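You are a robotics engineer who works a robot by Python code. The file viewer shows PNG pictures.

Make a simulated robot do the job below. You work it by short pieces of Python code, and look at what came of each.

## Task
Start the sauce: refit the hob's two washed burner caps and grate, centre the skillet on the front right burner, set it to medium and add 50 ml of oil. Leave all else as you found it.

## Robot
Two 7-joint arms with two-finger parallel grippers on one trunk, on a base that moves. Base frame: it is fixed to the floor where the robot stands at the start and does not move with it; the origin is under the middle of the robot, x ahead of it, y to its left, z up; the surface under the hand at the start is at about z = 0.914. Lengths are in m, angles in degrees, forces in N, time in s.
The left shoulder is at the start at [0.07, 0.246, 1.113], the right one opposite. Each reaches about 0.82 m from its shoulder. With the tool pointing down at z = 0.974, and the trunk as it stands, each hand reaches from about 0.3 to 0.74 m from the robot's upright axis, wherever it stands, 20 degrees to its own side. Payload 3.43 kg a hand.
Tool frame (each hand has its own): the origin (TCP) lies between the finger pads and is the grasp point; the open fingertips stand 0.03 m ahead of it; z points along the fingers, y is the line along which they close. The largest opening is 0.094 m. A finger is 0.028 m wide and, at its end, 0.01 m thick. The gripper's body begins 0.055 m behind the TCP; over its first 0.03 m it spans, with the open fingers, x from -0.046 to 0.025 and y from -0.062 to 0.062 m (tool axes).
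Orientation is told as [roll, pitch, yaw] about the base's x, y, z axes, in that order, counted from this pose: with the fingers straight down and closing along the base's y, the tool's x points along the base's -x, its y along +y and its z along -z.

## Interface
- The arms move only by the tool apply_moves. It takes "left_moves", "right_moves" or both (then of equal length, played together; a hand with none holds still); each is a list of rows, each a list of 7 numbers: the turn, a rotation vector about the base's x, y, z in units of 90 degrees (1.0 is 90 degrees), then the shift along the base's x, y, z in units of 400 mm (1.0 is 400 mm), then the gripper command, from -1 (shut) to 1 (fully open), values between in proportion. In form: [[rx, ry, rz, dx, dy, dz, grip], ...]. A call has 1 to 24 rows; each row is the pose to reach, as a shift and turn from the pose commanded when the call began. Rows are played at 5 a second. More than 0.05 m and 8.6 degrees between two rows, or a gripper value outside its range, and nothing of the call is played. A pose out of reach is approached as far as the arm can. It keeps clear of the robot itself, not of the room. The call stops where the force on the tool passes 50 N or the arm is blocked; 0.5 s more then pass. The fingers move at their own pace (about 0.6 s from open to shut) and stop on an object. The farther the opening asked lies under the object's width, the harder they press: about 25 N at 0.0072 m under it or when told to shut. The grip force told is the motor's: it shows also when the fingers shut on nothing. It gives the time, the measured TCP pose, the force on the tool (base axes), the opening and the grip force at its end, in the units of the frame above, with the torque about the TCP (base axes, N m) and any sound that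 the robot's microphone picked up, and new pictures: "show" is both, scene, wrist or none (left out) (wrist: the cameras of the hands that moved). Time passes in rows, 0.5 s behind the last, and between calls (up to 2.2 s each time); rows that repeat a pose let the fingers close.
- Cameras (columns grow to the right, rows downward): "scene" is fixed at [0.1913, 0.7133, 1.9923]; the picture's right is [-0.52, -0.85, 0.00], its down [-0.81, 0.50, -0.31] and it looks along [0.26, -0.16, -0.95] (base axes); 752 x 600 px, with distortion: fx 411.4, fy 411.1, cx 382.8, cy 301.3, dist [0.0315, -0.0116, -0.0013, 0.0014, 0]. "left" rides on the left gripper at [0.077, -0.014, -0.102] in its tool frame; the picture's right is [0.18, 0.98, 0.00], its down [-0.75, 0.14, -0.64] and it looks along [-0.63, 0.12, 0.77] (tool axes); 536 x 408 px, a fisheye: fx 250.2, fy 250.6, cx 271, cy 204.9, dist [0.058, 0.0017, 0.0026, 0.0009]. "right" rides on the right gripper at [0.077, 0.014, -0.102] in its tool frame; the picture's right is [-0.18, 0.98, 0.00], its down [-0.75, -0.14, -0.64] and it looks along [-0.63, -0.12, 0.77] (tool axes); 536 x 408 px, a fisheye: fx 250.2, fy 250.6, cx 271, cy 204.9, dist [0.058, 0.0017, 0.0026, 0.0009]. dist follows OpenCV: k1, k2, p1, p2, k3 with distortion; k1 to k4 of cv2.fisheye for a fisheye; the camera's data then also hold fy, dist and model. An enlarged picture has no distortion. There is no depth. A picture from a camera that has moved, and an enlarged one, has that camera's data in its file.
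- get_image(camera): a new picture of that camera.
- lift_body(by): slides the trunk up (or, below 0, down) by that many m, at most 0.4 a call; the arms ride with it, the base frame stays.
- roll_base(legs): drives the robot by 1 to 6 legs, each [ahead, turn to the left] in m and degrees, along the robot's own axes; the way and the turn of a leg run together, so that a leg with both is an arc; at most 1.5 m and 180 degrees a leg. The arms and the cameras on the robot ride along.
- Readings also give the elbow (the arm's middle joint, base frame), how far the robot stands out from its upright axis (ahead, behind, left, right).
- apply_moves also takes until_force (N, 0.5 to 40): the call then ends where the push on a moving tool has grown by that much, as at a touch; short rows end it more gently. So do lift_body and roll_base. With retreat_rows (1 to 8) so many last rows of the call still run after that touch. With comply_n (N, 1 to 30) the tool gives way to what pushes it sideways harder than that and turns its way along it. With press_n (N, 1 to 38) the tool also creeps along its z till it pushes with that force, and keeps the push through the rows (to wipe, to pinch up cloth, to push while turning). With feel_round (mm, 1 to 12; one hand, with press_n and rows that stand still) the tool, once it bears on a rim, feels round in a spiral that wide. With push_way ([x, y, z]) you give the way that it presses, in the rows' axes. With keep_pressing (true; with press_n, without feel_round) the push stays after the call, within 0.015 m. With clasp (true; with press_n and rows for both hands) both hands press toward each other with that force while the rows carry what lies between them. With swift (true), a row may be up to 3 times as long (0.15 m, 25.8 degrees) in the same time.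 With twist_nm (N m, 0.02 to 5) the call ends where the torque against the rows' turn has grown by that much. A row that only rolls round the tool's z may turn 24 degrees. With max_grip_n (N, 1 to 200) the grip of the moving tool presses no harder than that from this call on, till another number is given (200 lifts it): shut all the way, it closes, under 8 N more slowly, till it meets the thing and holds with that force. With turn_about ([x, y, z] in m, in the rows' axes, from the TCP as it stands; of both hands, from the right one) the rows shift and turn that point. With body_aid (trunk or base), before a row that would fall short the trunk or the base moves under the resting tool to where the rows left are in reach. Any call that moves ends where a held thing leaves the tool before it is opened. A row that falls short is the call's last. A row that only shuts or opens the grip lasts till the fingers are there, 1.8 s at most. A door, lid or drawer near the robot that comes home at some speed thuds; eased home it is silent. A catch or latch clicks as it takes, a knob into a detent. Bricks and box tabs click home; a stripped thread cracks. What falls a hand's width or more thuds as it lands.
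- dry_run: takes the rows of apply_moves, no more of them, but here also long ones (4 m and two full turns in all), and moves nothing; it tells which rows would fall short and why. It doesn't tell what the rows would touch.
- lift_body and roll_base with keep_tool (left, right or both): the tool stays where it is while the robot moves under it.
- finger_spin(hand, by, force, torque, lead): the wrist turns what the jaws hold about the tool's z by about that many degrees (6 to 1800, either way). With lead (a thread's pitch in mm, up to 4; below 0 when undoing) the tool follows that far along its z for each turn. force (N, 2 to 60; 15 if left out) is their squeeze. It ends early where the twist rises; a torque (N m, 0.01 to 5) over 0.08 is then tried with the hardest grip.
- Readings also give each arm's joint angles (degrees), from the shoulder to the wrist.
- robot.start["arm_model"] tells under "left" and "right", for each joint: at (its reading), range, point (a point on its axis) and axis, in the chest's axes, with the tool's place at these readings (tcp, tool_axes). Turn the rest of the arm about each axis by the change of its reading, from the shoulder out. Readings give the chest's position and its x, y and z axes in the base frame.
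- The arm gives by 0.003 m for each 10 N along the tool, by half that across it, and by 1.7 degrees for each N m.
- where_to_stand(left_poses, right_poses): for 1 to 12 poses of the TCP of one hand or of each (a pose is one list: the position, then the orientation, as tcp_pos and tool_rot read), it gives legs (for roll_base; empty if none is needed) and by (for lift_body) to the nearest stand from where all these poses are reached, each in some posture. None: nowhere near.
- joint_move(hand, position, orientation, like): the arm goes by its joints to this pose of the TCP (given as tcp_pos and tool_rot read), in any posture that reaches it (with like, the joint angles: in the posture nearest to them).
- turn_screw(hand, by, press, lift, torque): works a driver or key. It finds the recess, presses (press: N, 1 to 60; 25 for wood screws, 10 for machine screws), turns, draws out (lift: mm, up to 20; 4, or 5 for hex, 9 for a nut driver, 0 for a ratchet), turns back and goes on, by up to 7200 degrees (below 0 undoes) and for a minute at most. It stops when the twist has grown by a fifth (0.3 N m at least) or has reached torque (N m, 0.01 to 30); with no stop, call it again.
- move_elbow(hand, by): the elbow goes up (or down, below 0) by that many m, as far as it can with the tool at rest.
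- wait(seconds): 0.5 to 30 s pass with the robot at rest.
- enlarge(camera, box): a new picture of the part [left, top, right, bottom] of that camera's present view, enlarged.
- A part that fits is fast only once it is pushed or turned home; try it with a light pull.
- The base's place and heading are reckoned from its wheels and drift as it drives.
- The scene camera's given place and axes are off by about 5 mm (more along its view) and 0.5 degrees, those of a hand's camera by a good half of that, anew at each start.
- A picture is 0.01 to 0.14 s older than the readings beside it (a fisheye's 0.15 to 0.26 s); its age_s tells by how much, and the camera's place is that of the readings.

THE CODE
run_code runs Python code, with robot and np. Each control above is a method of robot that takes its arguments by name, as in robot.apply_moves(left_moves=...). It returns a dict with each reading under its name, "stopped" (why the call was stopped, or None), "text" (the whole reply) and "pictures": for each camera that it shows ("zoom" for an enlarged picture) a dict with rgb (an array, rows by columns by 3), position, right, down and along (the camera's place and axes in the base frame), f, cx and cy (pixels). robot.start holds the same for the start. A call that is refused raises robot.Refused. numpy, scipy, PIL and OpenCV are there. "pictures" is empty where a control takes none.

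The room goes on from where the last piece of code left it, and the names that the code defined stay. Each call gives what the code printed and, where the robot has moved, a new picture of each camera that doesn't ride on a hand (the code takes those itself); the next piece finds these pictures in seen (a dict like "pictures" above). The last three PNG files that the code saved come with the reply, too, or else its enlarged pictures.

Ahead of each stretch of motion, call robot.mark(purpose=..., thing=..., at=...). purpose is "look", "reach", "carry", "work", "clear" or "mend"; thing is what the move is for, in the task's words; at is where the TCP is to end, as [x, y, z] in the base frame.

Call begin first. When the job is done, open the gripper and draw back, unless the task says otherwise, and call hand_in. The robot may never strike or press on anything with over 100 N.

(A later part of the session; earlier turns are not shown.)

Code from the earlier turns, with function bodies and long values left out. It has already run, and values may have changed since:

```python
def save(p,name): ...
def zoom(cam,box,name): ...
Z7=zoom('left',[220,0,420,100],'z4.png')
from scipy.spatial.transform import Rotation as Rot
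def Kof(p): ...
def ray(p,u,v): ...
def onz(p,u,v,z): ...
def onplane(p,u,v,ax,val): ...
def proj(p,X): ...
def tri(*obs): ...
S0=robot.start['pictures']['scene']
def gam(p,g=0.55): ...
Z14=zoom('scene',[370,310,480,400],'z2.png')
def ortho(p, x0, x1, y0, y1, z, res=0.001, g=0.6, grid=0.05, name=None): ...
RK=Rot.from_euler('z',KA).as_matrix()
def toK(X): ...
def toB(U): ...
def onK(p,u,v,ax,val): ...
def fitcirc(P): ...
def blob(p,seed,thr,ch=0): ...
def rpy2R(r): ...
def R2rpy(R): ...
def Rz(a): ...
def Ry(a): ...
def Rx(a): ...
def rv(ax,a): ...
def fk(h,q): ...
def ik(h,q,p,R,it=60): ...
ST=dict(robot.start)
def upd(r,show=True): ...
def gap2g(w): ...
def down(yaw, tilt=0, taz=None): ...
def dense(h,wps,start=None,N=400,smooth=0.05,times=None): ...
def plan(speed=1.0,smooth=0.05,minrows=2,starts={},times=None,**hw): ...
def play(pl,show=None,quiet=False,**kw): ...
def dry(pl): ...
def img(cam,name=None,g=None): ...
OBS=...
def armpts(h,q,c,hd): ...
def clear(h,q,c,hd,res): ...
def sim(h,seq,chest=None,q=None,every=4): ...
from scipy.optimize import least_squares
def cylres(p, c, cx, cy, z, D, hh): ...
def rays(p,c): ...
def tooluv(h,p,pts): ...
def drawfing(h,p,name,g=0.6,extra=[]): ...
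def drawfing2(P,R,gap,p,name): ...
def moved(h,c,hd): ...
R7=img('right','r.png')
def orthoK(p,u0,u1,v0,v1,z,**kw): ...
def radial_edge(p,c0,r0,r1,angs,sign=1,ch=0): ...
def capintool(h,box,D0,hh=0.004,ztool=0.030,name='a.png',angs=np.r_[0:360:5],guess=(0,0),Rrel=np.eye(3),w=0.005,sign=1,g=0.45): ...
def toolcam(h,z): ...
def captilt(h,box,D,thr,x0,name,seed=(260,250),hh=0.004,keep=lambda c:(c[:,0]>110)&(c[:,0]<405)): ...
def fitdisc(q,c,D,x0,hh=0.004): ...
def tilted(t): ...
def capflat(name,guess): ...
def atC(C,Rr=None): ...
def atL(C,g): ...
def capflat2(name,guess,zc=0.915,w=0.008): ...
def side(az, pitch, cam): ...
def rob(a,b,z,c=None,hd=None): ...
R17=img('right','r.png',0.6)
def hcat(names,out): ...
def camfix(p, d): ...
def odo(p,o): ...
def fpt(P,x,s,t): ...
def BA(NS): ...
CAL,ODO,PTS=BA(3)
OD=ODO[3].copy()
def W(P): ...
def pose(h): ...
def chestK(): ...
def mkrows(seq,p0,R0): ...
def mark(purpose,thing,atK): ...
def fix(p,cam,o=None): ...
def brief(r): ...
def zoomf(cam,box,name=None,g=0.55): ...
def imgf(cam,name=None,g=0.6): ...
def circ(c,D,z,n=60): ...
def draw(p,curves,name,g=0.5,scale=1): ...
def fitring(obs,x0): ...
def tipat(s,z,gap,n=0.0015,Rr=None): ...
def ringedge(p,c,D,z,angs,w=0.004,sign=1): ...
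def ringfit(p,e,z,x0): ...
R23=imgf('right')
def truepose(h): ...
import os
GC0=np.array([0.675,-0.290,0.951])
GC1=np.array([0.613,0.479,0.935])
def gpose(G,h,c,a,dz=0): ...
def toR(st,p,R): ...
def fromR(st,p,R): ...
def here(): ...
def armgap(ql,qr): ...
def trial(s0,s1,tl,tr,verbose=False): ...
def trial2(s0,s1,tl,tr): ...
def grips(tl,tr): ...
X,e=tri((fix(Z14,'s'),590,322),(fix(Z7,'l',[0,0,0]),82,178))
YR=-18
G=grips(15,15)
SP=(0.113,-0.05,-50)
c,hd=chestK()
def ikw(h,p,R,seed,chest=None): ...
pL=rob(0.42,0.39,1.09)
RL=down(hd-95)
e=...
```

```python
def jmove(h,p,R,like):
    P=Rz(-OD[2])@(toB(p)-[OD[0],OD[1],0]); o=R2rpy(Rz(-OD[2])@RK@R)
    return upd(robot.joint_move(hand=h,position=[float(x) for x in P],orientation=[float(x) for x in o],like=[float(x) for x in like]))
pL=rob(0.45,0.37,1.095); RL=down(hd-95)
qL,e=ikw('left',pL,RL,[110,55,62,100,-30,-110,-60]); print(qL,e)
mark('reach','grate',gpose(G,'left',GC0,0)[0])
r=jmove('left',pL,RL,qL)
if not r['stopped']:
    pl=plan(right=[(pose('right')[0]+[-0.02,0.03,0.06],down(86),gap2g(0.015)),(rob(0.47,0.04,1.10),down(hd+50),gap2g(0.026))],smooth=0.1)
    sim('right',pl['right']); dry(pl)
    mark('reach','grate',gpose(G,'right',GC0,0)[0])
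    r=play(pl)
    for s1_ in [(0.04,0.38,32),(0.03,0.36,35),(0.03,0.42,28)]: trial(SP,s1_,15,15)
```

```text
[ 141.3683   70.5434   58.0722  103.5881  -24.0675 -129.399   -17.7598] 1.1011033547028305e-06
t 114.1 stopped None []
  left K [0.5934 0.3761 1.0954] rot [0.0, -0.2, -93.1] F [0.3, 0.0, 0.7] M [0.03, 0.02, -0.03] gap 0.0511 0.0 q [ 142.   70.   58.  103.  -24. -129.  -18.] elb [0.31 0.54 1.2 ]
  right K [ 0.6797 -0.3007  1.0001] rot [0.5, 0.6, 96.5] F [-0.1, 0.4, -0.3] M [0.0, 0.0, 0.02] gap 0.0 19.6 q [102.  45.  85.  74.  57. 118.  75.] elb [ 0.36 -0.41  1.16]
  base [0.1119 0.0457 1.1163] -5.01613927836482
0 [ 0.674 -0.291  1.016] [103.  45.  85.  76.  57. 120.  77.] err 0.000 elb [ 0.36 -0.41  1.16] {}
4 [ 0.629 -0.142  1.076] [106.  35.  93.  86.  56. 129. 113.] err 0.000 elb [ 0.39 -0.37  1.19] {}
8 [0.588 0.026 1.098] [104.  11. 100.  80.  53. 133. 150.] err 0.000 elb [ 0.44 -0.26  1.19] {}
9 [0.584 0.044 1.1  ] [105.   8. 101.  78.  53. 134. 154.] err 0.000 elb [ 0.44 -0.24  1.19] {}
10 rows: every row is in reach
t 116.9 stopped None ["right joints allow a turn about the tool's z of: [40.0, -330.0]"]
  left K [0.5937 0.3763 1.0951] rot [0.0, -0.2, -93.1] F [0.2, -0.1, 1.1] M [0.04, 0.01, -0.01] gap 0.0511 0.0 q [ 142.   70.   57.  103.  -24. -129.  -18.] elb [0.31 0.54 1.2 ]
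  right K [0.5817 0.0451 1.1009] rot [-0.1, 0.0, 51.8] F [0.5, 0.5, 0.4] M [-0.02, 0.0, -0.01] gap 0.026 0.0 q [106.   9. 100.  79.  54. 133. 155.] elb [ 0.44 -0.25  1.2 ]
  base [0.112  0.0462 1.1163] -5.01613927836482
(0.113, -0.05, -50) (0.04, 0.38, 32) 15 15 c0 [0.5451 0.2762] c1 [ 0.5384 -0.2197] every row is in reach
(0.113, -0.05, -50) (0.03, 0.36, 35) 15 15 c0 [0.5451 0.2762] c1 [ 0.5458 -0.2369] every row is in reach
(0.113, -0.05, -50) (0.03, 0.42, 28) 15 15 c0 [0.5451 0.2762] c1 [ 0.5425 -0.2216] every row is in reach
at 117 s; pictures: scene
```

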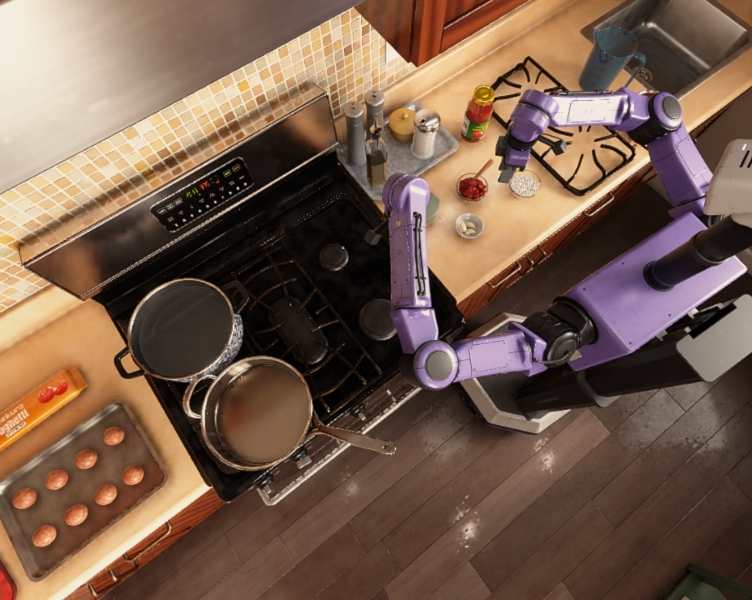

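```python
r17=fix(R17,'r',ODO[3]); s00=fix(S0,'s')
X,e=tri((r17,797/1.6,318/1.6),(s00,419,66)); print('cab corner',toK(X),e)
print('back corner',onK(r17,718/1.6,145/1.6,0,1.04),'light',[onK(r17,u/1.6,v/1.6,2,1.39) for u,v in[(735,300),(752,325),(690,430)]])
X,e=tri((fix(R23,'r'),985/2,393/2),(fix(R7,'r',ODO[2]),655/1.6,-45/1.6)); 
print('saucepan',[onK(fix(R23,'r'),u/2,v/2,2,z) for z in(0.98,1.0) for u,v in[(942,330)]],[onK(fix(R7,'r',ODO[2]),732/1.6,5/1.6,2,z) for z in(0.98,1.0)])
mark('reach','grate',gpose(G,'left',GC0,0)[0])
r=upd(robot.roll_base(legs=[[0,-85],[0.097,0],[0,40]]))
L31=imgf('left'); R31=imgf('right')
S31=zoomf('scene',[440,40,660,215]); drawfing2(*truepose('right'),S31,'c.png')
GT=np.array([[0.524,-0.309],[0.533,-0.273],[0.521,-0.337],[0.544,-0.335],[0.583,-0.345],[0.597,-0.326],[0.601,-0.299],[0.585,-0.277],[0.771,-0.281],[0.81,-0.281],[0.827,-0.30],[0.829,-0.335],[0.81,-0.347],[0.77,-0.346],[0.749,-0.345],[0.75,-0.318]]); GT=np.c_[GT,np.full(len(GT),0.951)]
draw(L31,[GT],'a.png',scale=2,g=0.8); draw(R31,[GT],'b.png',scale=2,g=0.8); hcat(['c.png'],'c.png')
```

```text
cab corner [0.7206 0.2316 1.4065] [0.0189, 0.0189]
back corner [1.04   0.261  1.4109] light [array([0.8087, 0.1553, 1.39  ]), array([0.7502, 0.1698, 1.39  ]), array([ 0.7861, -0.0734,  1.39  ])]
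saucepan [array([ 0.5022, -0.4629,  0.98  ]), array([ 0.5174, -0.4436,  1.    ])] [array([ 0.5178, -0.4659,  0.98  ]), array([ 0.5176, -0.481 ,  1.    ])]
t 123.7 stopped None []
  left K [ 0.679  -0.1668  1.0957] rot [0.0, 0.2, -138.8] F [0.0, 0.3, 0.3] M [0.03, -0.01, 0.03] gap 0.0511 0.1 q [ 142.   70.   57.  103.  -24. -129.  -18.] elb [0.6  0.15 1.2 ]
  right K [ 0.4347 -0.3899  1.1006] rot [-0.1, -0.1, 6.0] F [-0.5, 0.4, 0.9] M [0.04, 0.01, 0.0] gap 0.026 0.1 q [105.   9. 100.  79.  54. 133. 155.] elb [ 0.13 -0.49  1.2 ]
  base [ 0.1075 -0.0508  1.1148] -50.71613927836482
c.png -1 0 [[776.0, 303.0], [749.0, 280.0]]
c.png -1 0.01 [[784.0, 297.0], [757.0, 274.0]]
c.png 1 0 [[753.0, 320.0], [727.0, 296.0]]
c.png 1 0.01 [[745.0, 326.0], [718.0, 302.0]]
at 124 s; pictures: scene, a.png, b.png, c.png
```

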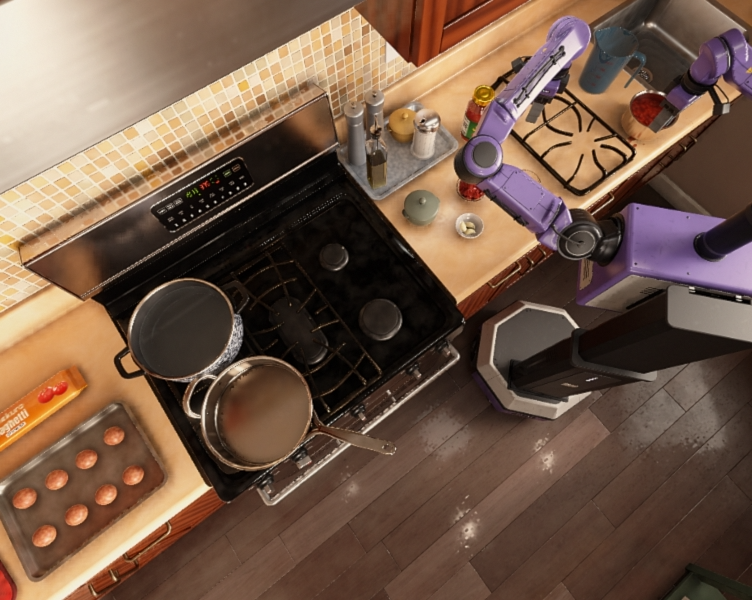

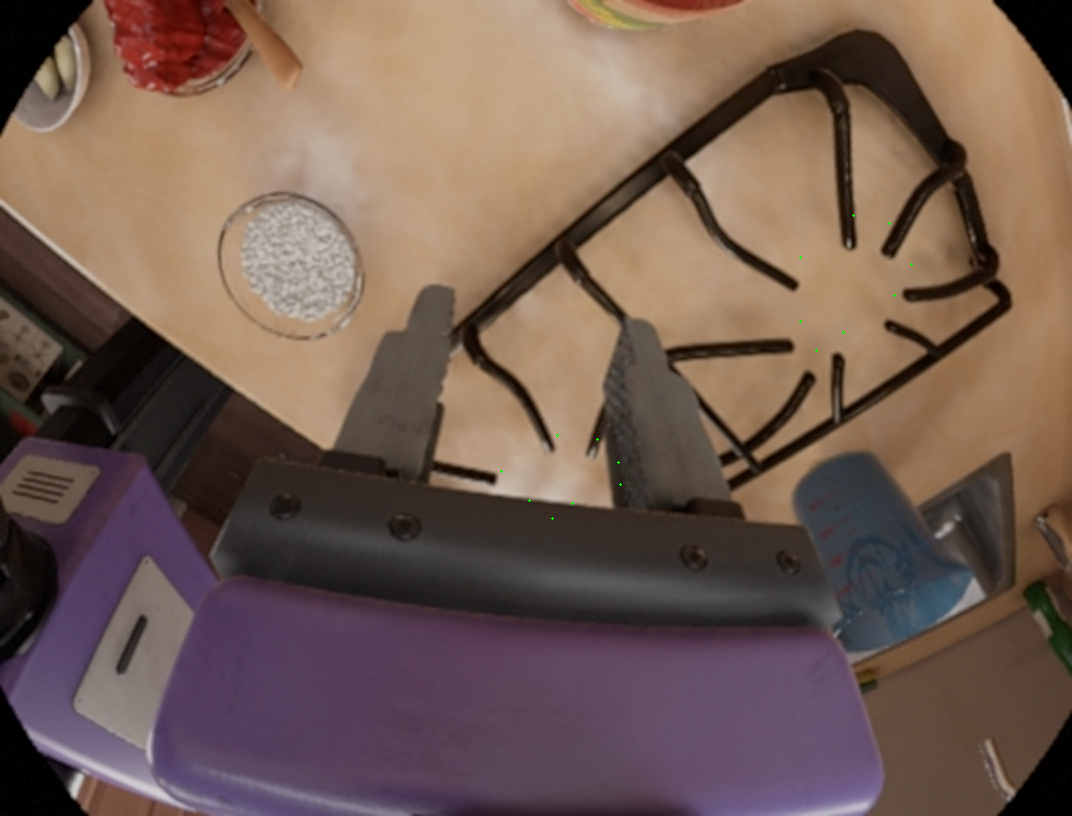

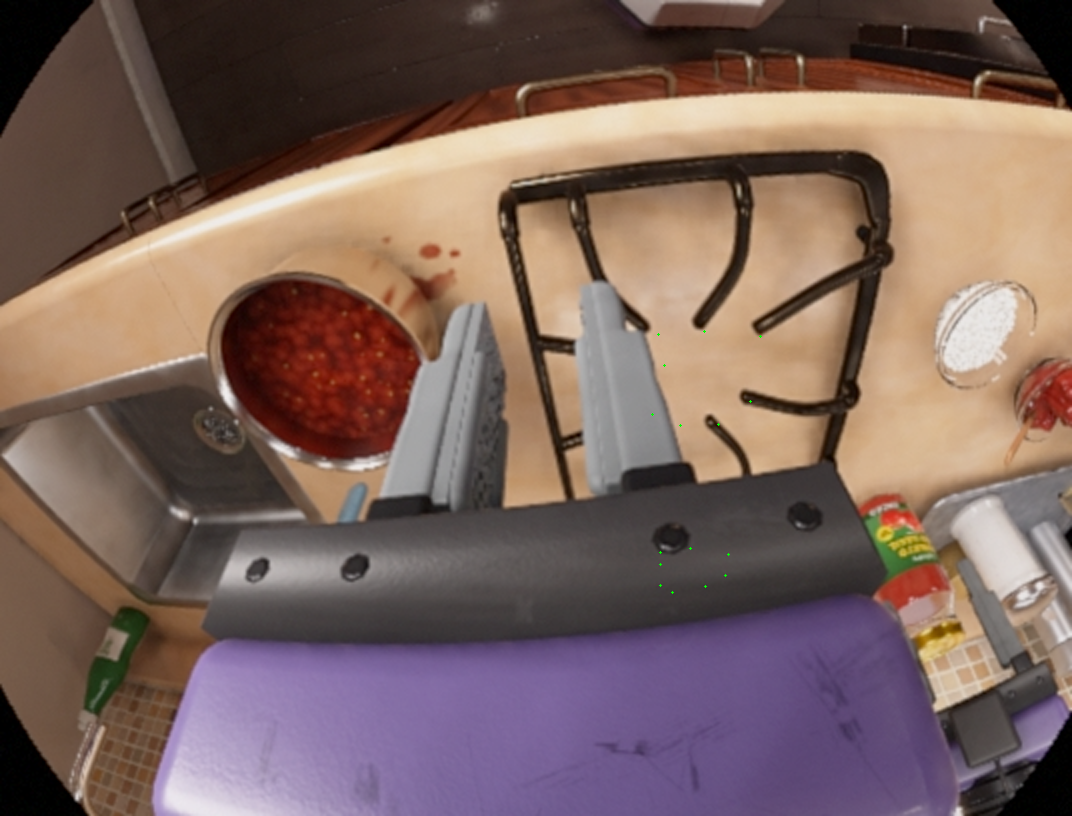

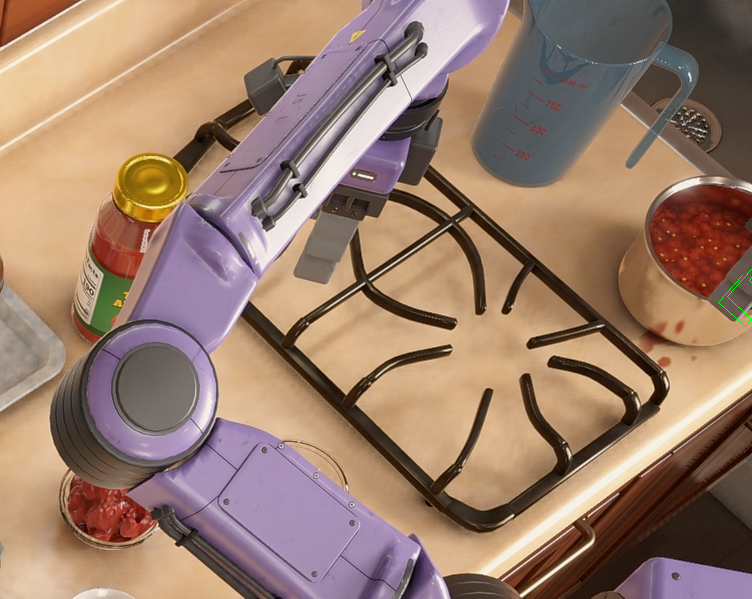

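```python
def reloc(obs,fing=[],dz=False):
    # obs: (corrected hand picture,u,v,true point K); fing: (scene picture,u,v,believed point K)
    global OD
    def res(x):
        D=Rz(x[2]); t=np.array([x[0],x[1],0]); r=[]
        for p,u,v,P in obs:
            o=D@p['position']+t; d=D@ray(p,u,v); r.append(np.cross(toB(P)+[0,0,x[3]]-o,d))
        for p,u,v,P in fing: r.append(np.cross(D@toB(P)+t-p['position'],ray(p,u,v)))
        r.append([x[3]*(0.2 if dz else 10),x[2]*2e-4]); return np.concatenate(r)
    f=least_squares(res,np.zeros(4)); x=f.x; print('reloc',x,'rms',np.std(f.fun))
    t=Rz(x[2])@[OD[0],OD[1],0]; OD=np.array([t[0]+x[0],t[1]+x[1],OD[2]+x[2]]); print('OD',OD,here())
ob=[(L31,u/2,v/2,GT[i]) for i,(u,v) in {8:(792,283),9:(849,243),10:(889,251),11:(910,295),12:(891,325),13:(838,359),14:(809,377),15:(788,346),6:(592,451),7:(549,445),1:(492,478)}.items()]
ob+=[(R31,u/2,v/2,GT[i]) for i,(u,v) in {0:(702,320),1:(760,327),2:(644,324),7:(748,398),6:(712,421)}.items()]
reloc(ob,dz=True)
OBS['jar']=[(0.772,0.86),(-0.135,-0.05),(0.9,1.075)]; OBS['upcab']=[(0.71,1.1),(-1.35,0.27),(1.385,2.2)]; OBS['saucepan']=[(0.44,0.60),(-0.62,-0.46),(0.9,0.99)]
gl=gpose(G,'left',GC0,0); gr=gpose(G,'right',GC0,0); go=gap2g(0.026)
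pl=plan(left=[([0.76,-0.29,1.06],down(-148,8,28),go),(gl[0]-gl[1][:,2]*0.056,gl[1],go)],right=[([0.49,-0.32,1.06],down(-12,8,162),go),(gr[0]-gr[1][:,2]*0.056,gr[1],go)],smooth=0.1,speed=0.8)
sim('left',pl['left'],every=2); sim('right',pl['right'],every=2); dry(pl)
```

```text
reloc [ 0.0008 -0.0176  2.1636  0.004 ] rms 0.0016619134644970989
OD [ 0.0239 -0.0088  1.1475] (np.float64(0.1083290723899975), np.float64(-0.06428036496992168), np.float64(-48.5524912013508))
0 [ 0.691 -0.172  1.092] [ 140.   67.   58.  101.  -26. -127.  -21.] err 0.000 elb [0.6  0.14 1.21] {}
2 [ 0.725 -0.229  1.077] [ 130.   55.   61.   88.  -32. -119.  -30.] err 0.000 elb [0.61 0.08 1.22] {}
4 [ 0.767 -0.285  1.054] [ 120.   43.   63.   70.  -38. -115.  -40.] err 0.000 elb [0.61 0.01 1.22] {}
6 [ 0.822 -0.294  1.015] [ 112.   37.   64.   57.  -48. -109.  -52.] err 0.000 elb [ 0.61 -0.03  1.19] {}
7 [ 0.834 -0.295  1.006] [ 110.   36.   64.   53.  -50. -108.  -55.] err 0.000 elb [ 0.61 -0.04  1.19] {}
0 [ 0.453 -0.383  1.096] [105.   7. 100.  77.  54. 133. 156.] err 0.000 elb [ 0.15 -0.49  1.2 ] {}
2 [ 0.472 -0.35   1.077] [104.  -1.  99.  71.  53. 135. 162.] err 0.000 elb [ 0.18 -0.47  1.19] {}
4 [ 0.492 -0.316  1.051] [102. -10.  97.  62.  53. 136. 167.] err 0.000 elb [ 0.21 -0.43  1.18] {}
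6 [ 0.505 -0.295  1.014] [ 99. -17.  95.  53.  53. 137. 169.] err 0.000 elb [ 0.23 -0.4   1.16] {}
7 [ 0.508 -0.291  1.006] [ 98. -18.  94.  50.  53. 137. 169.] err 0.000 elb [ 0.23 -0.4   1.15] {}
8 rows: every row is in reach
at 124 s; pictures: scene
```

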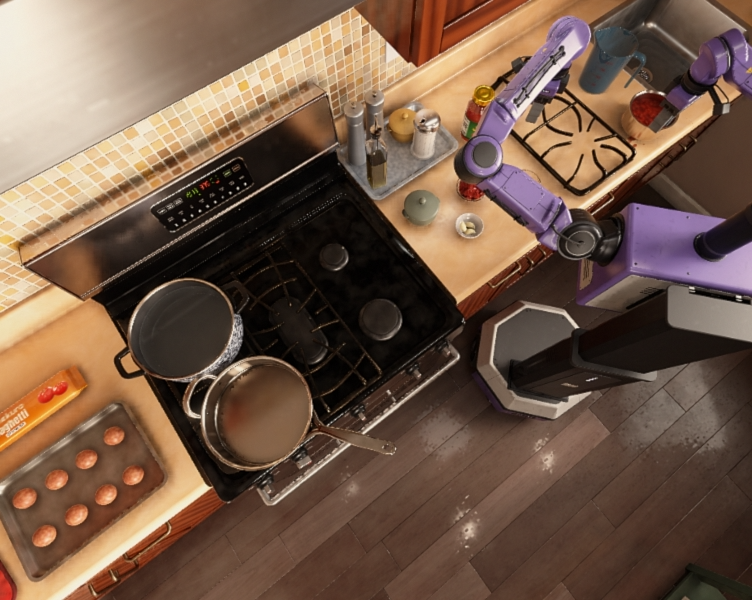

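```python
r=play(pl)
def zoomgrip(h,name):
    z=zoomf(h,[170,70,380,280]); p,R=pose(h); w=ST[h+'_finger_gap']/2
    cur=[GT+[0,0,0.004]]
    # footprints of the fingers at bar height along the way in
    for s in(-1,1):
        pts=[]
        for x,y in [(x,s*w) for x in np.linspace(-.014,.014,10)]+[(x,s*(w+.014)) for x in np.linspace(-.014,.014,10)]:
            P=p+R@[x,y,0]; pts.append(P+R[:,2]*(0.956-P[2])/R[2,2])
        cur.append(pts)
    draw(z,cur,name,g=0.65,scale=1.3); return z
L32=zoomgrip('left','a.png'); R32=zoomgrip('right','b.png')
```

```text
t 125.8 stopped None ["left joints allow a turn about the tool's z of: [120.0, -260.0]", "right joints allow a turn about the tool's z of: [20.0, -340.0]"]
  left K [ 0.8346 -0.2949  1.0062] rot [-0.1, 14.7, -147.3] F [0.2, 0.4, 0.8] M [-0.01, 0.0, -0.05] gap 0.0258 0.0 q [ 110.   36.   63.   54.  -49. -107.  -56.] elb [ 0.61 -0.03  1.19]
  right K [ 0.5066 -0.2905  1.0065] rot [-0.2, 15.3, -13.1] F [-0.1, 0.0, 1.0] M [0.01, -0.03, 0.02] gap 0.026 0.1 q [ 98. -19.  94.  51.  53. 138. 169.] elb [ 0.24 -0.4   1.15]
  base [ 0.1094 -0.0659  1.1155] -48.65249120135079
at 126 s; pictures: scene, a.png, b.png
```

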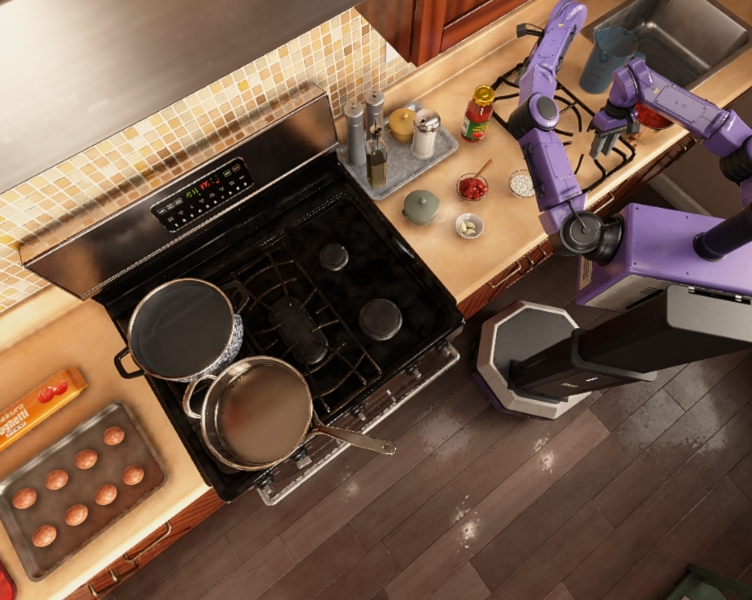

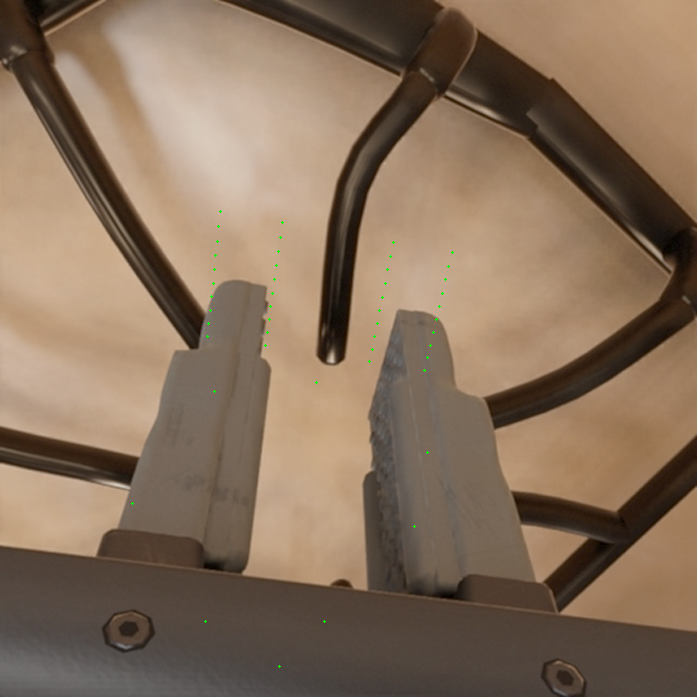

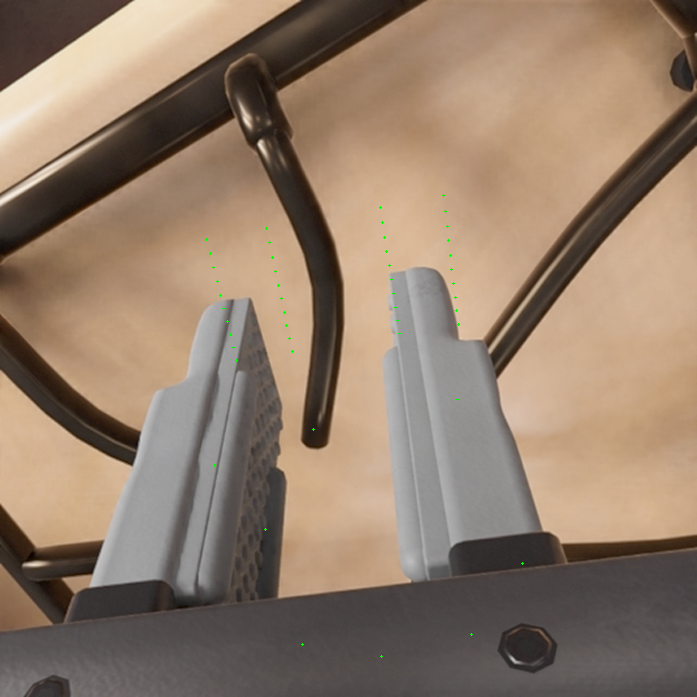

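```python
tl_=gl[0]+Rz(28)@[0.006,0,0]+gl[1][:,1]*0.003; tr_=gr[0]-gr[1][:,1]*0.0015
pL,_=pose('left'); pR,_=pose('right')
ss=[(0.25,0.8),(0.5,1),(0.75,1),(1,1)]
def way(p,t,R):
    d=t-p; a=R[:,2]*(d@R[:,2]); return [(p+a*s+(d-a)*k,R,go) for s,k in ss]
pl={'left':way(pL,tl_,gl[1]),'right':way(pR,tr_,gr[1])}; dry(pl)
r=play(pl,until_force=10)
if not r['stopped']:
    r=play({'left':[(tl_,gl[1],-1)],'right':[(tr_,gr[1],-1)]})
L33=zoomf('left',[120,30,430,300],'a.png',0.65); R33=zoomf('right',[120,30,430,300],'b.png',0.65)
```

```text
4 rows: every row is in reach
t 128.7 stopped None ["left joints allow a turn about the tool's z of: [110.0, -260.0]", "right joints allow a turn about the tool's z of: [20.0, -350.0]"]
  left K [ 0.8539 -0.2881  0.9516] rot [0.0, 14.8, -147.2] F [0.3, -0.1, 0.0] M [0.0, -0.01, 0.04] gap 0.0258 0.1 q [ 104.   36.   63.   50.  -53. -100.  -61.] elb [ 0.62 -0.04  1.16]
  right K [ 0.4944 -0.2886  0.9514] rot [0.1, 14.7, -13.1] F [0.1, 0.8, 0.3] M [-0.02, 0.02, -0.02] gap 0.026 0.0 q [ 86. -15. 100.  60.  39. 138. 173.] elb [ 0.23 -0.42  1.1 ]
  base [ 0.1093 -0.0658  1.1153] -48.65249120135079
t 129.4 stopped None ["left joints allow a turn about the tool's z of: [110.0, -260.0]", "right joints allow a turn about the tool's z of: [20.0, -350.0]"]
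  left K [ 0.8539 -0.2881  0.951 ] rot [0.1, 15.5, -145.9] F [-0.7, 1.5, -0.6] M [-0.01, 0.0, 0.5] gap 0.0135 24.7 q [ 105.   36.   62.   51.  -54. -100.  -59.] elb [ 0.61 -0.04  1.16]
  right K [ 0.494  -0.288   0.9513] rot [0.4, 14.9, -14.0] F [0.3, -3.0, 0.8] M [0.0, -0.04, -0.57] gap 0.0145 25.2 q [ 85. -14. 100.  61.  39. 138. 174.] elb [ 0.22 -0.42  1.1 ]
  base [ 0.1094 -0.0661  1.1152] -48.65249120135079
at 129 s; pictures: scene, a.png, b.png
```

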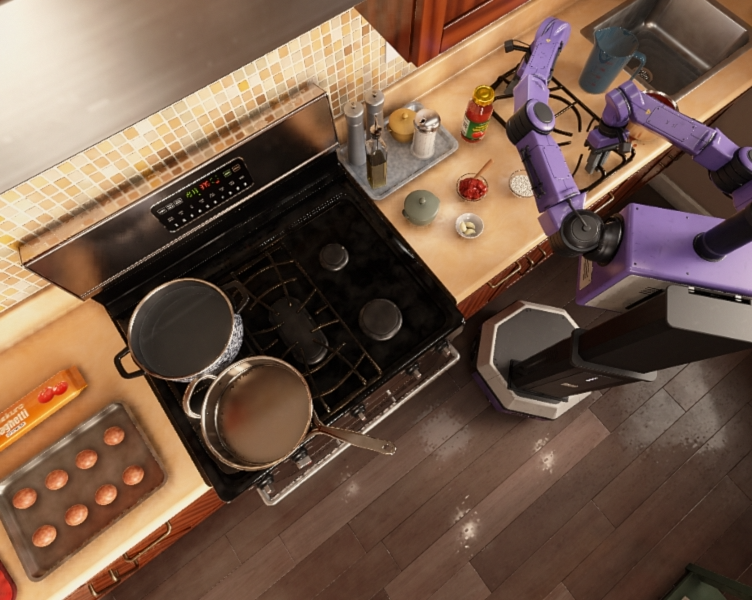

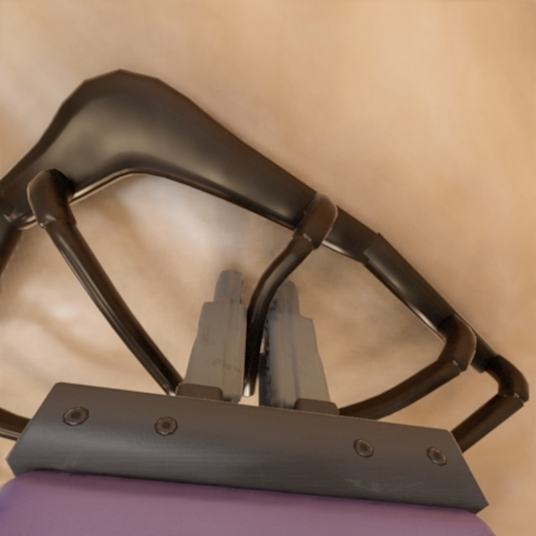

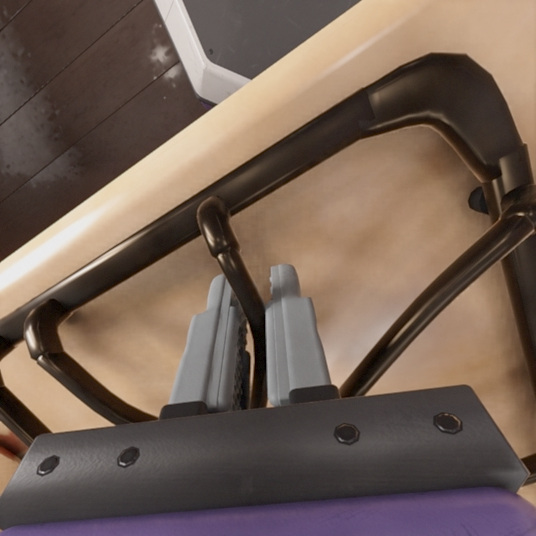

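```python
GR0={h:pose(h) for h in('left','right')}
mark('carry','grate',gpose(G,'right',GC1,180)[0])
r=upd(robot.lift_body(by=0.03))
L34=zoomf('left',[120,30,430,300],'a.png',0.65); R34=zoomf('right',[120,30,430,300],'b.png',0.65)
def overlay(a,b,name): save(np.stack([gam(a,.6)[...,0],gam(b,.6)[...,0],gam(b,.6)[...,0]],2),name)
overlay(L33,L34,'a.png'); overlay(R33,R34,'b.png')
```

```text
t 130.6 stopped None []
  left K [ 0.8598 -0.29    0.9735] rot [-0.1, 15.2, -146.3] F [2.1, -0.8, -15.5] M [-0.08, 0.03, 0.37] gap 0.0086 24.7 q [104.  36.  63.  51. -54. -99. -59.] elb [ 0.62 -0.04  1.19]
  right K [ 0.4971 -0.288   0.9751] rot [0.2, 15.9, -13.1] F [0.1, 0.1, -13.7] M [-0.01, 0.15, 0.0] gap 0.0137 25.0 q [ 84. -15. 101.  60.  37. 139. 172.] elb [ 0.23 -0.42  1.12]
  base [ 0.1146 -0.0677  1.1442] -48.65249120135079
at 131 s; pictures: scene, a.png, b.png
```

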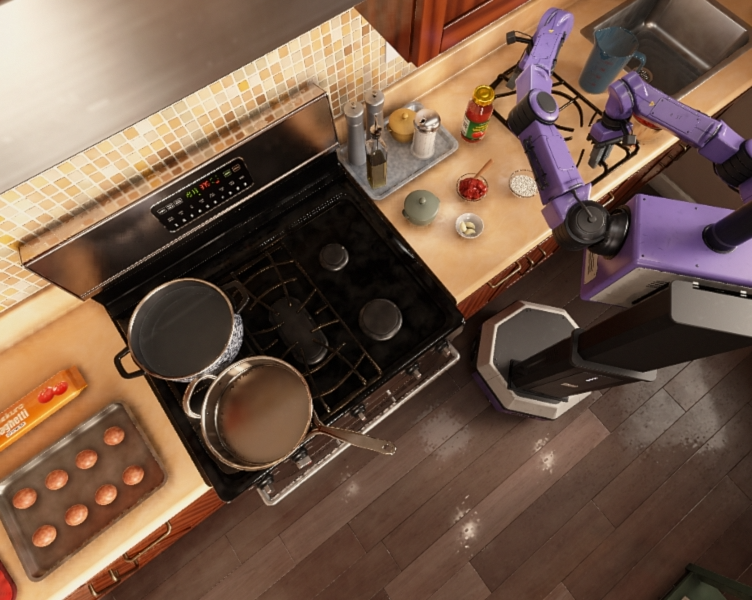

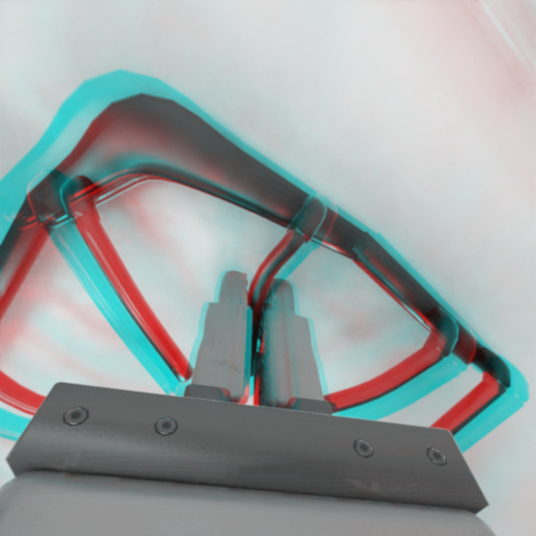

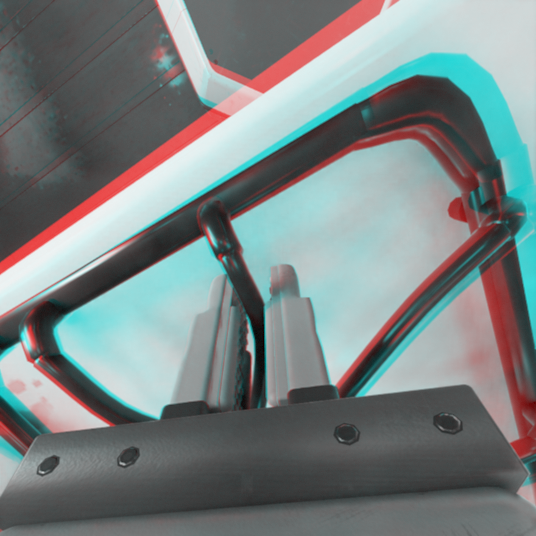

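```python
save(gam(L33,.55),'a.png'); save(gam(L34,.55),'b.png'); hcat(['a.png','b.png'],'m1.png')
save(gam(R33,.55),'a.png'); save(gam(R34,.55),'b.png'); hcat(['a.png','b.png'],'m2.png')
a=zoomf('left',[225,120,320,260],'a.png',0.5); b=zoomf('right',[225,120,320,260],'b.png',0.5); S34=zoomf('scene',[530,100,650,200],'c.png',0.7); hcat(['a.png','b.png','c.png'],'m3.png')
for n in 'abc': os.remove(n+'.png')
```

```text
at 131 s; pictures: m1.png, m2.png, m3.png
```

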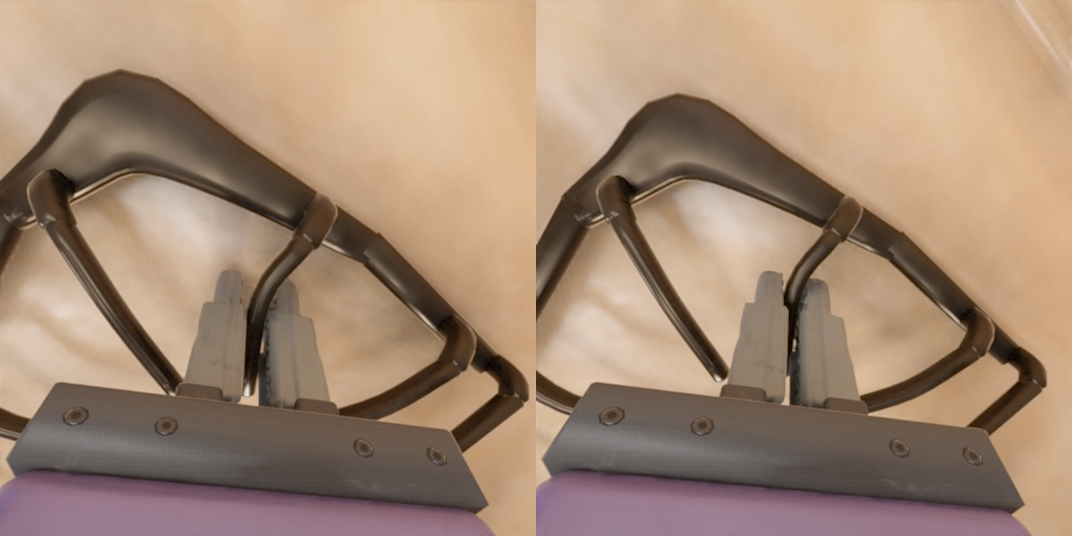

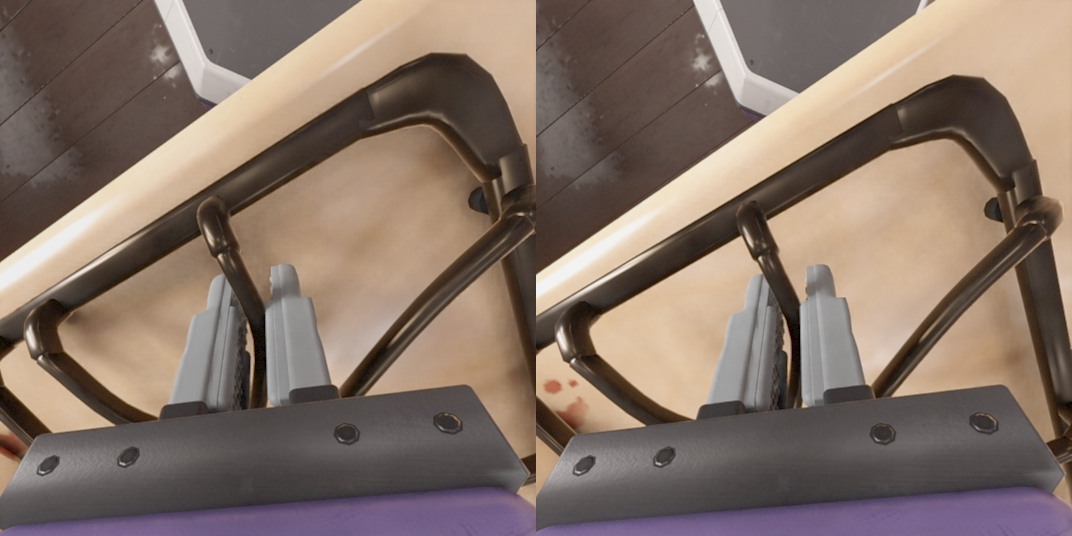

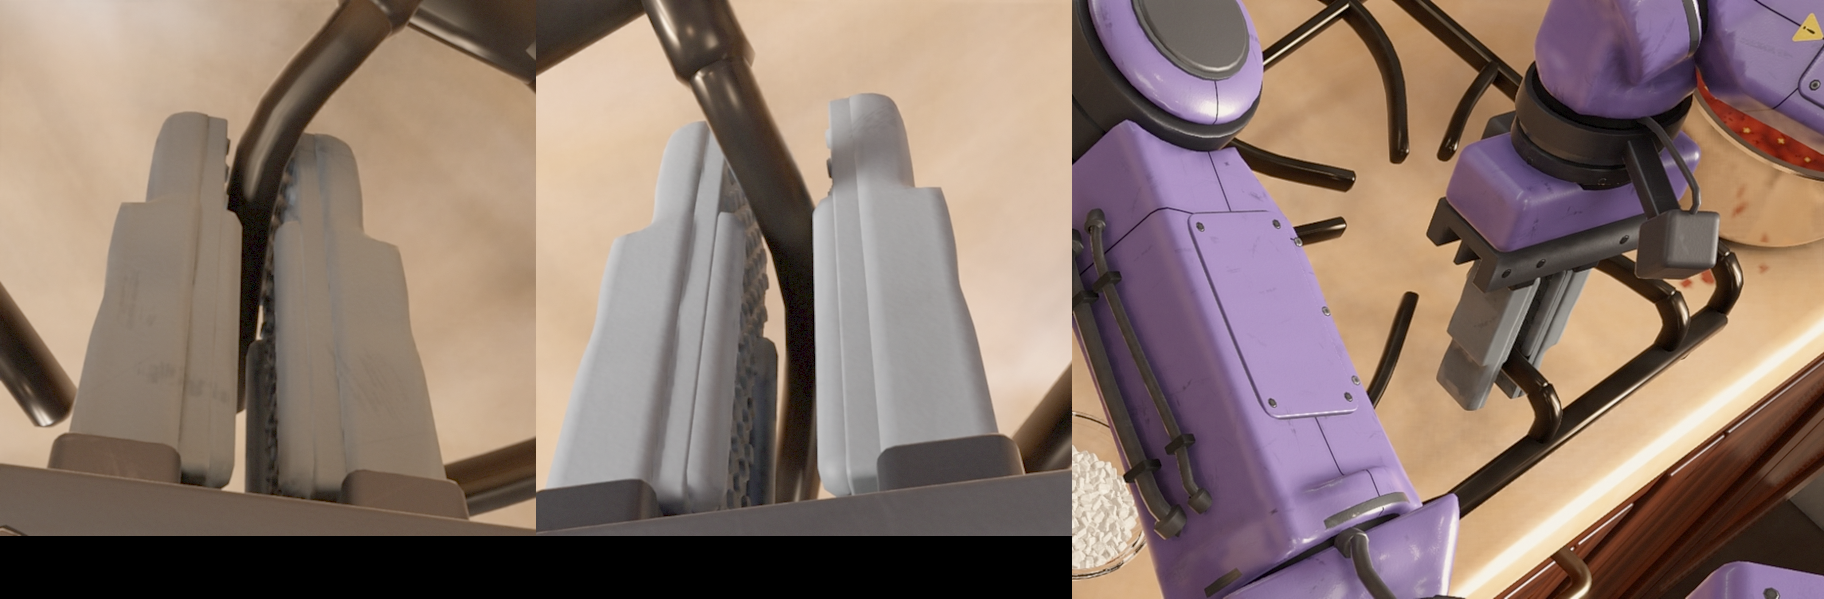

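```python
CL=[((305,240),(833,234),0.957),((57,222),(617,219),0.957),((445,343),(966,331),0.957),((510,398),(1030,384),0.957),((120,71),(677,94),0.933),((378,233),(902,231),0.937),((364,262),(891,259),0.935),((135,173),(683,178),0.929),((179,392),(724,378),0.955)]
CR=[((228,250),(765,254),0.957),((46,354),(579,358),0.957),((364,88),(893,105),0.933),((372,122),(900,134),0.935),((522,146),(1034,161),0.933),((435,53),(952,75),0.931),((520,218),(1034,226),0.957),((477,203),(993,209),0.917)]
FEAT=[('left',onK(L33,*a,2,z)) for a,b,z in CL]+[('right',onK(R33,*a,2,z)) for a,b,z in CR]
print(np.array([f[1] for f in FEAT]))
obs=[(L34,b[0]-536,b[1]) for a,b,z in CL]+[(R34,b[0]-536,b[1]) for a,b,z in CR]
def fitgrate(obs,x0=np.zeros(6)):
    def res(x):
        D=Rot.from_euler('xyz',x[3:],degrees=True).as_matrix()
        return np.concatenate([np.cross(toB(D@(P-GC0)+GC0+x[:3])-p['position'],ray(p,u,v)) for (h,P),(p,u,v) in zip(FEAT,obs) if p is not None])
    f=least_squares(res,x0); print('grate',f.x,np.std(f.fun)); D=Rot.from_euler('xyz',f.x[3:],degrees=True).as_matrix(); return lambda P:D@(np.array(P)-GC0)+GC0+f.x[:3]
T=fitgrate(obs)
for nm,P in [('foot FO',[0.49,-0.186,0.914]),('foot RO',[0.84,-0.186,0.914]),('foot RI',[0.9,-0.385,0.914]),('foot FI',[0.45,-0.385,0.914]),('gripL',[0.854,-0.288,0.952]),('gripR',[0.494,-0.288,0.952])]: print(nm,T(P))
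```

```text
[[ 0.8931 -0.2796  0.957 ]
 [ 0.8471 -0.2132  0.957 ]
 [ 0.8992 -0.3503  0.957 ]
 [ 0.9007 -0.3953  0.957 ]
 [ 0.8953 -0.1996  0.933 ]
 [ 0.9145 -0.3052  0.937 ]
 [ 0.9032 -0.3099  0.935 ]
 [ 0.8716 -0.2179  0.929 ]
 [ 0.8161 -0.2794  0.955 ]
 [ 0.4597 -0.2842  0.957 ]
 [ 0.459  -0.3687  0.957 ]
 [ 0.4384 -0.2215  0.933 ]
 [ 0.4487 -0.2232  0.935 ]
 [ 0.4807 -0.1801  0.933 ]
 [ 0.4409 -0.1977  0.931 ]
 [ 0.4954 -0.1989  0.957 ]
 [ 0.4962 -0.1904  0.917 ]]
grate [ 0.0044 -0.0006  0.0128 -2.8302  1.9006 -0.2264] 0.0005423852485737952
foot FO [ 0.4935 -0.1879  0.9279]
foot RO [ 0.8433 -0.1892  0.9163]
foot RI [ 0.9029 -0.3882  0.9241]
foot FI [ 0.4531 -0.3865  0.939 ]
gripL [ 0.8584 -0.2893  0.9588]
gripR [ 0.4986 -0.2879  0.9707]
at 131 s; pictures: none, as the robot has not moved
```

```python
(pL,RL),(pR,RR)=pose('left'),pose('right')
mark('mend','grate',pR-[0,0,0.01])
dL=np.array([0,0,-0.012]); dR=np.array([0,0,-0.024]); up=-RR[:,2]*0.0115
pl={'left':[(pL+dL*s,RL,-1) for s in(0.3,0.65,0.9,1,1,1,1,1)],
    'right':[(pR+dR*s,RR,-1) for s in(0.3,0.65,0.9,1)]+[(pR+dR,RR,gap2g(0.02)),(pR+dR+up*0.7,RR,gap2g(0.02)),(pR+dR+up,RR,gap2g(0.02)),(pR+dR+up,RR,-1)]}
dry(pl)
r=play(pl)
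a=zoomf('left',[225,120,320,260],'a.png',0.5); b=zoomf('right',[225,120,320,260],'b.png',0.5); hcat(['a.png','b.png'],'m1.png')
L35=zoomf('left',[120,30,430,300],'a.png'); R35=zoomf('right',[120,30,430,300],'b.png'); hcat(['a.png','b.png'],'m2.png')
for n in 'ab': os.remove(n+'.png')
```

```text
8 rows: every row is in reach
t 133.0 stopped None ["left joints allow a turn about the tool's z of: [110.0, -260.0]", "right joints allow a turn about the tool's z of: [20.0, -350.0]"]
  left K [ 0.8569 -0.2905  0.9672] rot [0.3, 15.9, -146.0] F [7.1, -3.0, -6.6] M [0.08, -0.17, 0.48] gap 0.0086 25.0 q [103.  36.  62.  51. -55. -98. -60.] elb [ 0.61 -0.04  1.19]
  right K [ 0.498  -0.2884  0.9676] rot [0.0, 15.4, -13.4] F [-1.9, 0.7, 0.2] M [0.0, -0.01, -0.02] gap 0.0111 25.0 q [ 83. -15. 100.  59.  36. 138. 172.] elb [ 0.23 -0.41  1.12]
  base [ 0.1119 -0.066   1.1444] -48.65249120135079
at 133 s; pictures: scene, m1.png, m2.png
```

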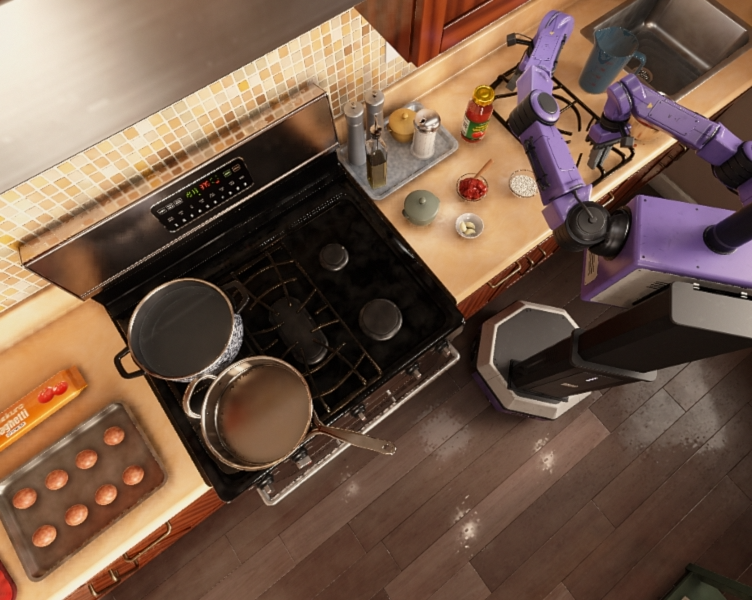

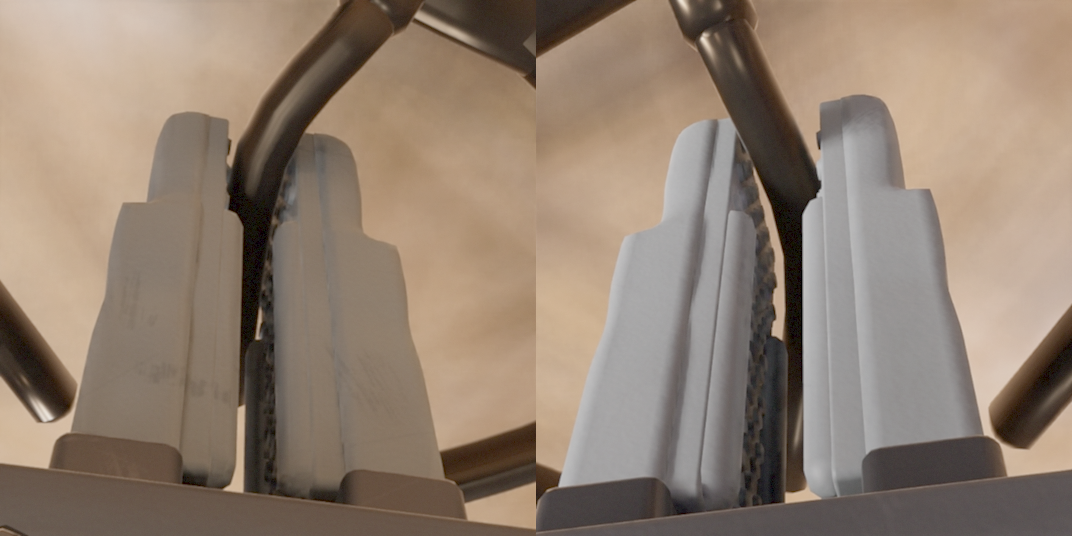

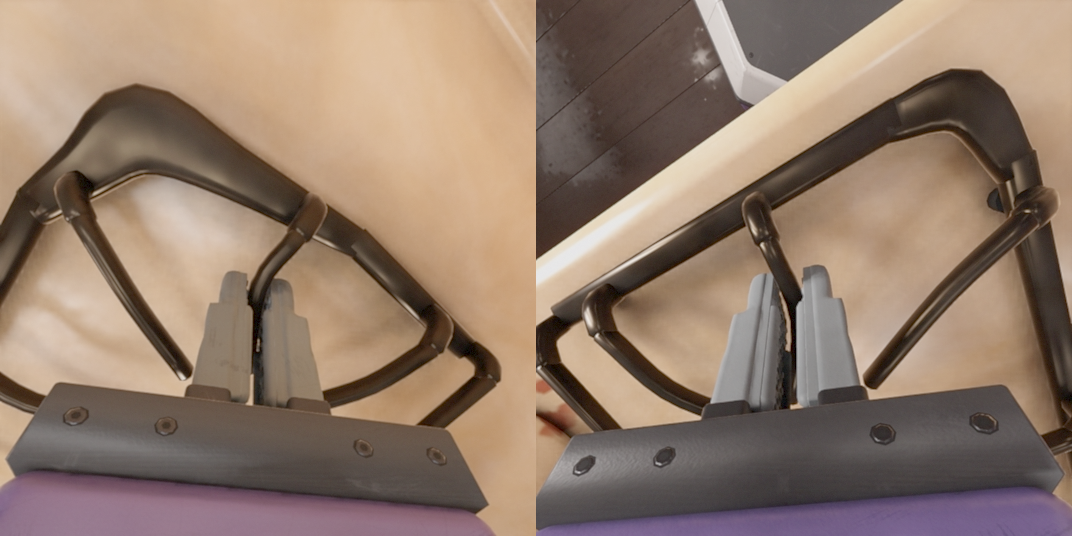

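```python
GR0={h:pose(h) for h in('left','right')}
mark('carry','grate',gpose(G,'right',GC1,180)[0])
r=upd(robot.lift_body(by=0.05))
def gcheck():
    global L36,R36
    L36=zoomf('left',[120,30,430,300]); R36=zoomf('right',[120,30,430,300])
    overlay(L35,L36,'a.png'); overlay(R35,R36,'b.png'); hcat(['a.png','b.png'],'m1.png')
    for n in 'ab': os.remove(n+'.png')
gcheck()
```

```text
t 134.3 stopped None []
  left K [ 0.858  -0.2898  1.0157] rot [0.1, 15.3, -146.1] F [5.6, -2.1, -15.9] M [-0.07, -0.04, 0.5] gap 0.0086 24.7 q [103.  36.  63.  51. -55. -98. -59.] elb [ 0.62 -0.04  1.24]
  right K [ 0.4993 -0.2889  1.0148] rot [0.0, 15.3, -13.3] F [-4.2, 1.3, -14.9] M [-0.07, -0.03, 0.09] gap 0.0112 25.1 q [ 82. -15. 101.  60.  34. 139. 172.] elb [ 0.23 -0.42  1.16]
  base [ 0.1148 -0.0667  1.1952] -48.65249120135079
at 134 s; pictures: scene, m1.png
```

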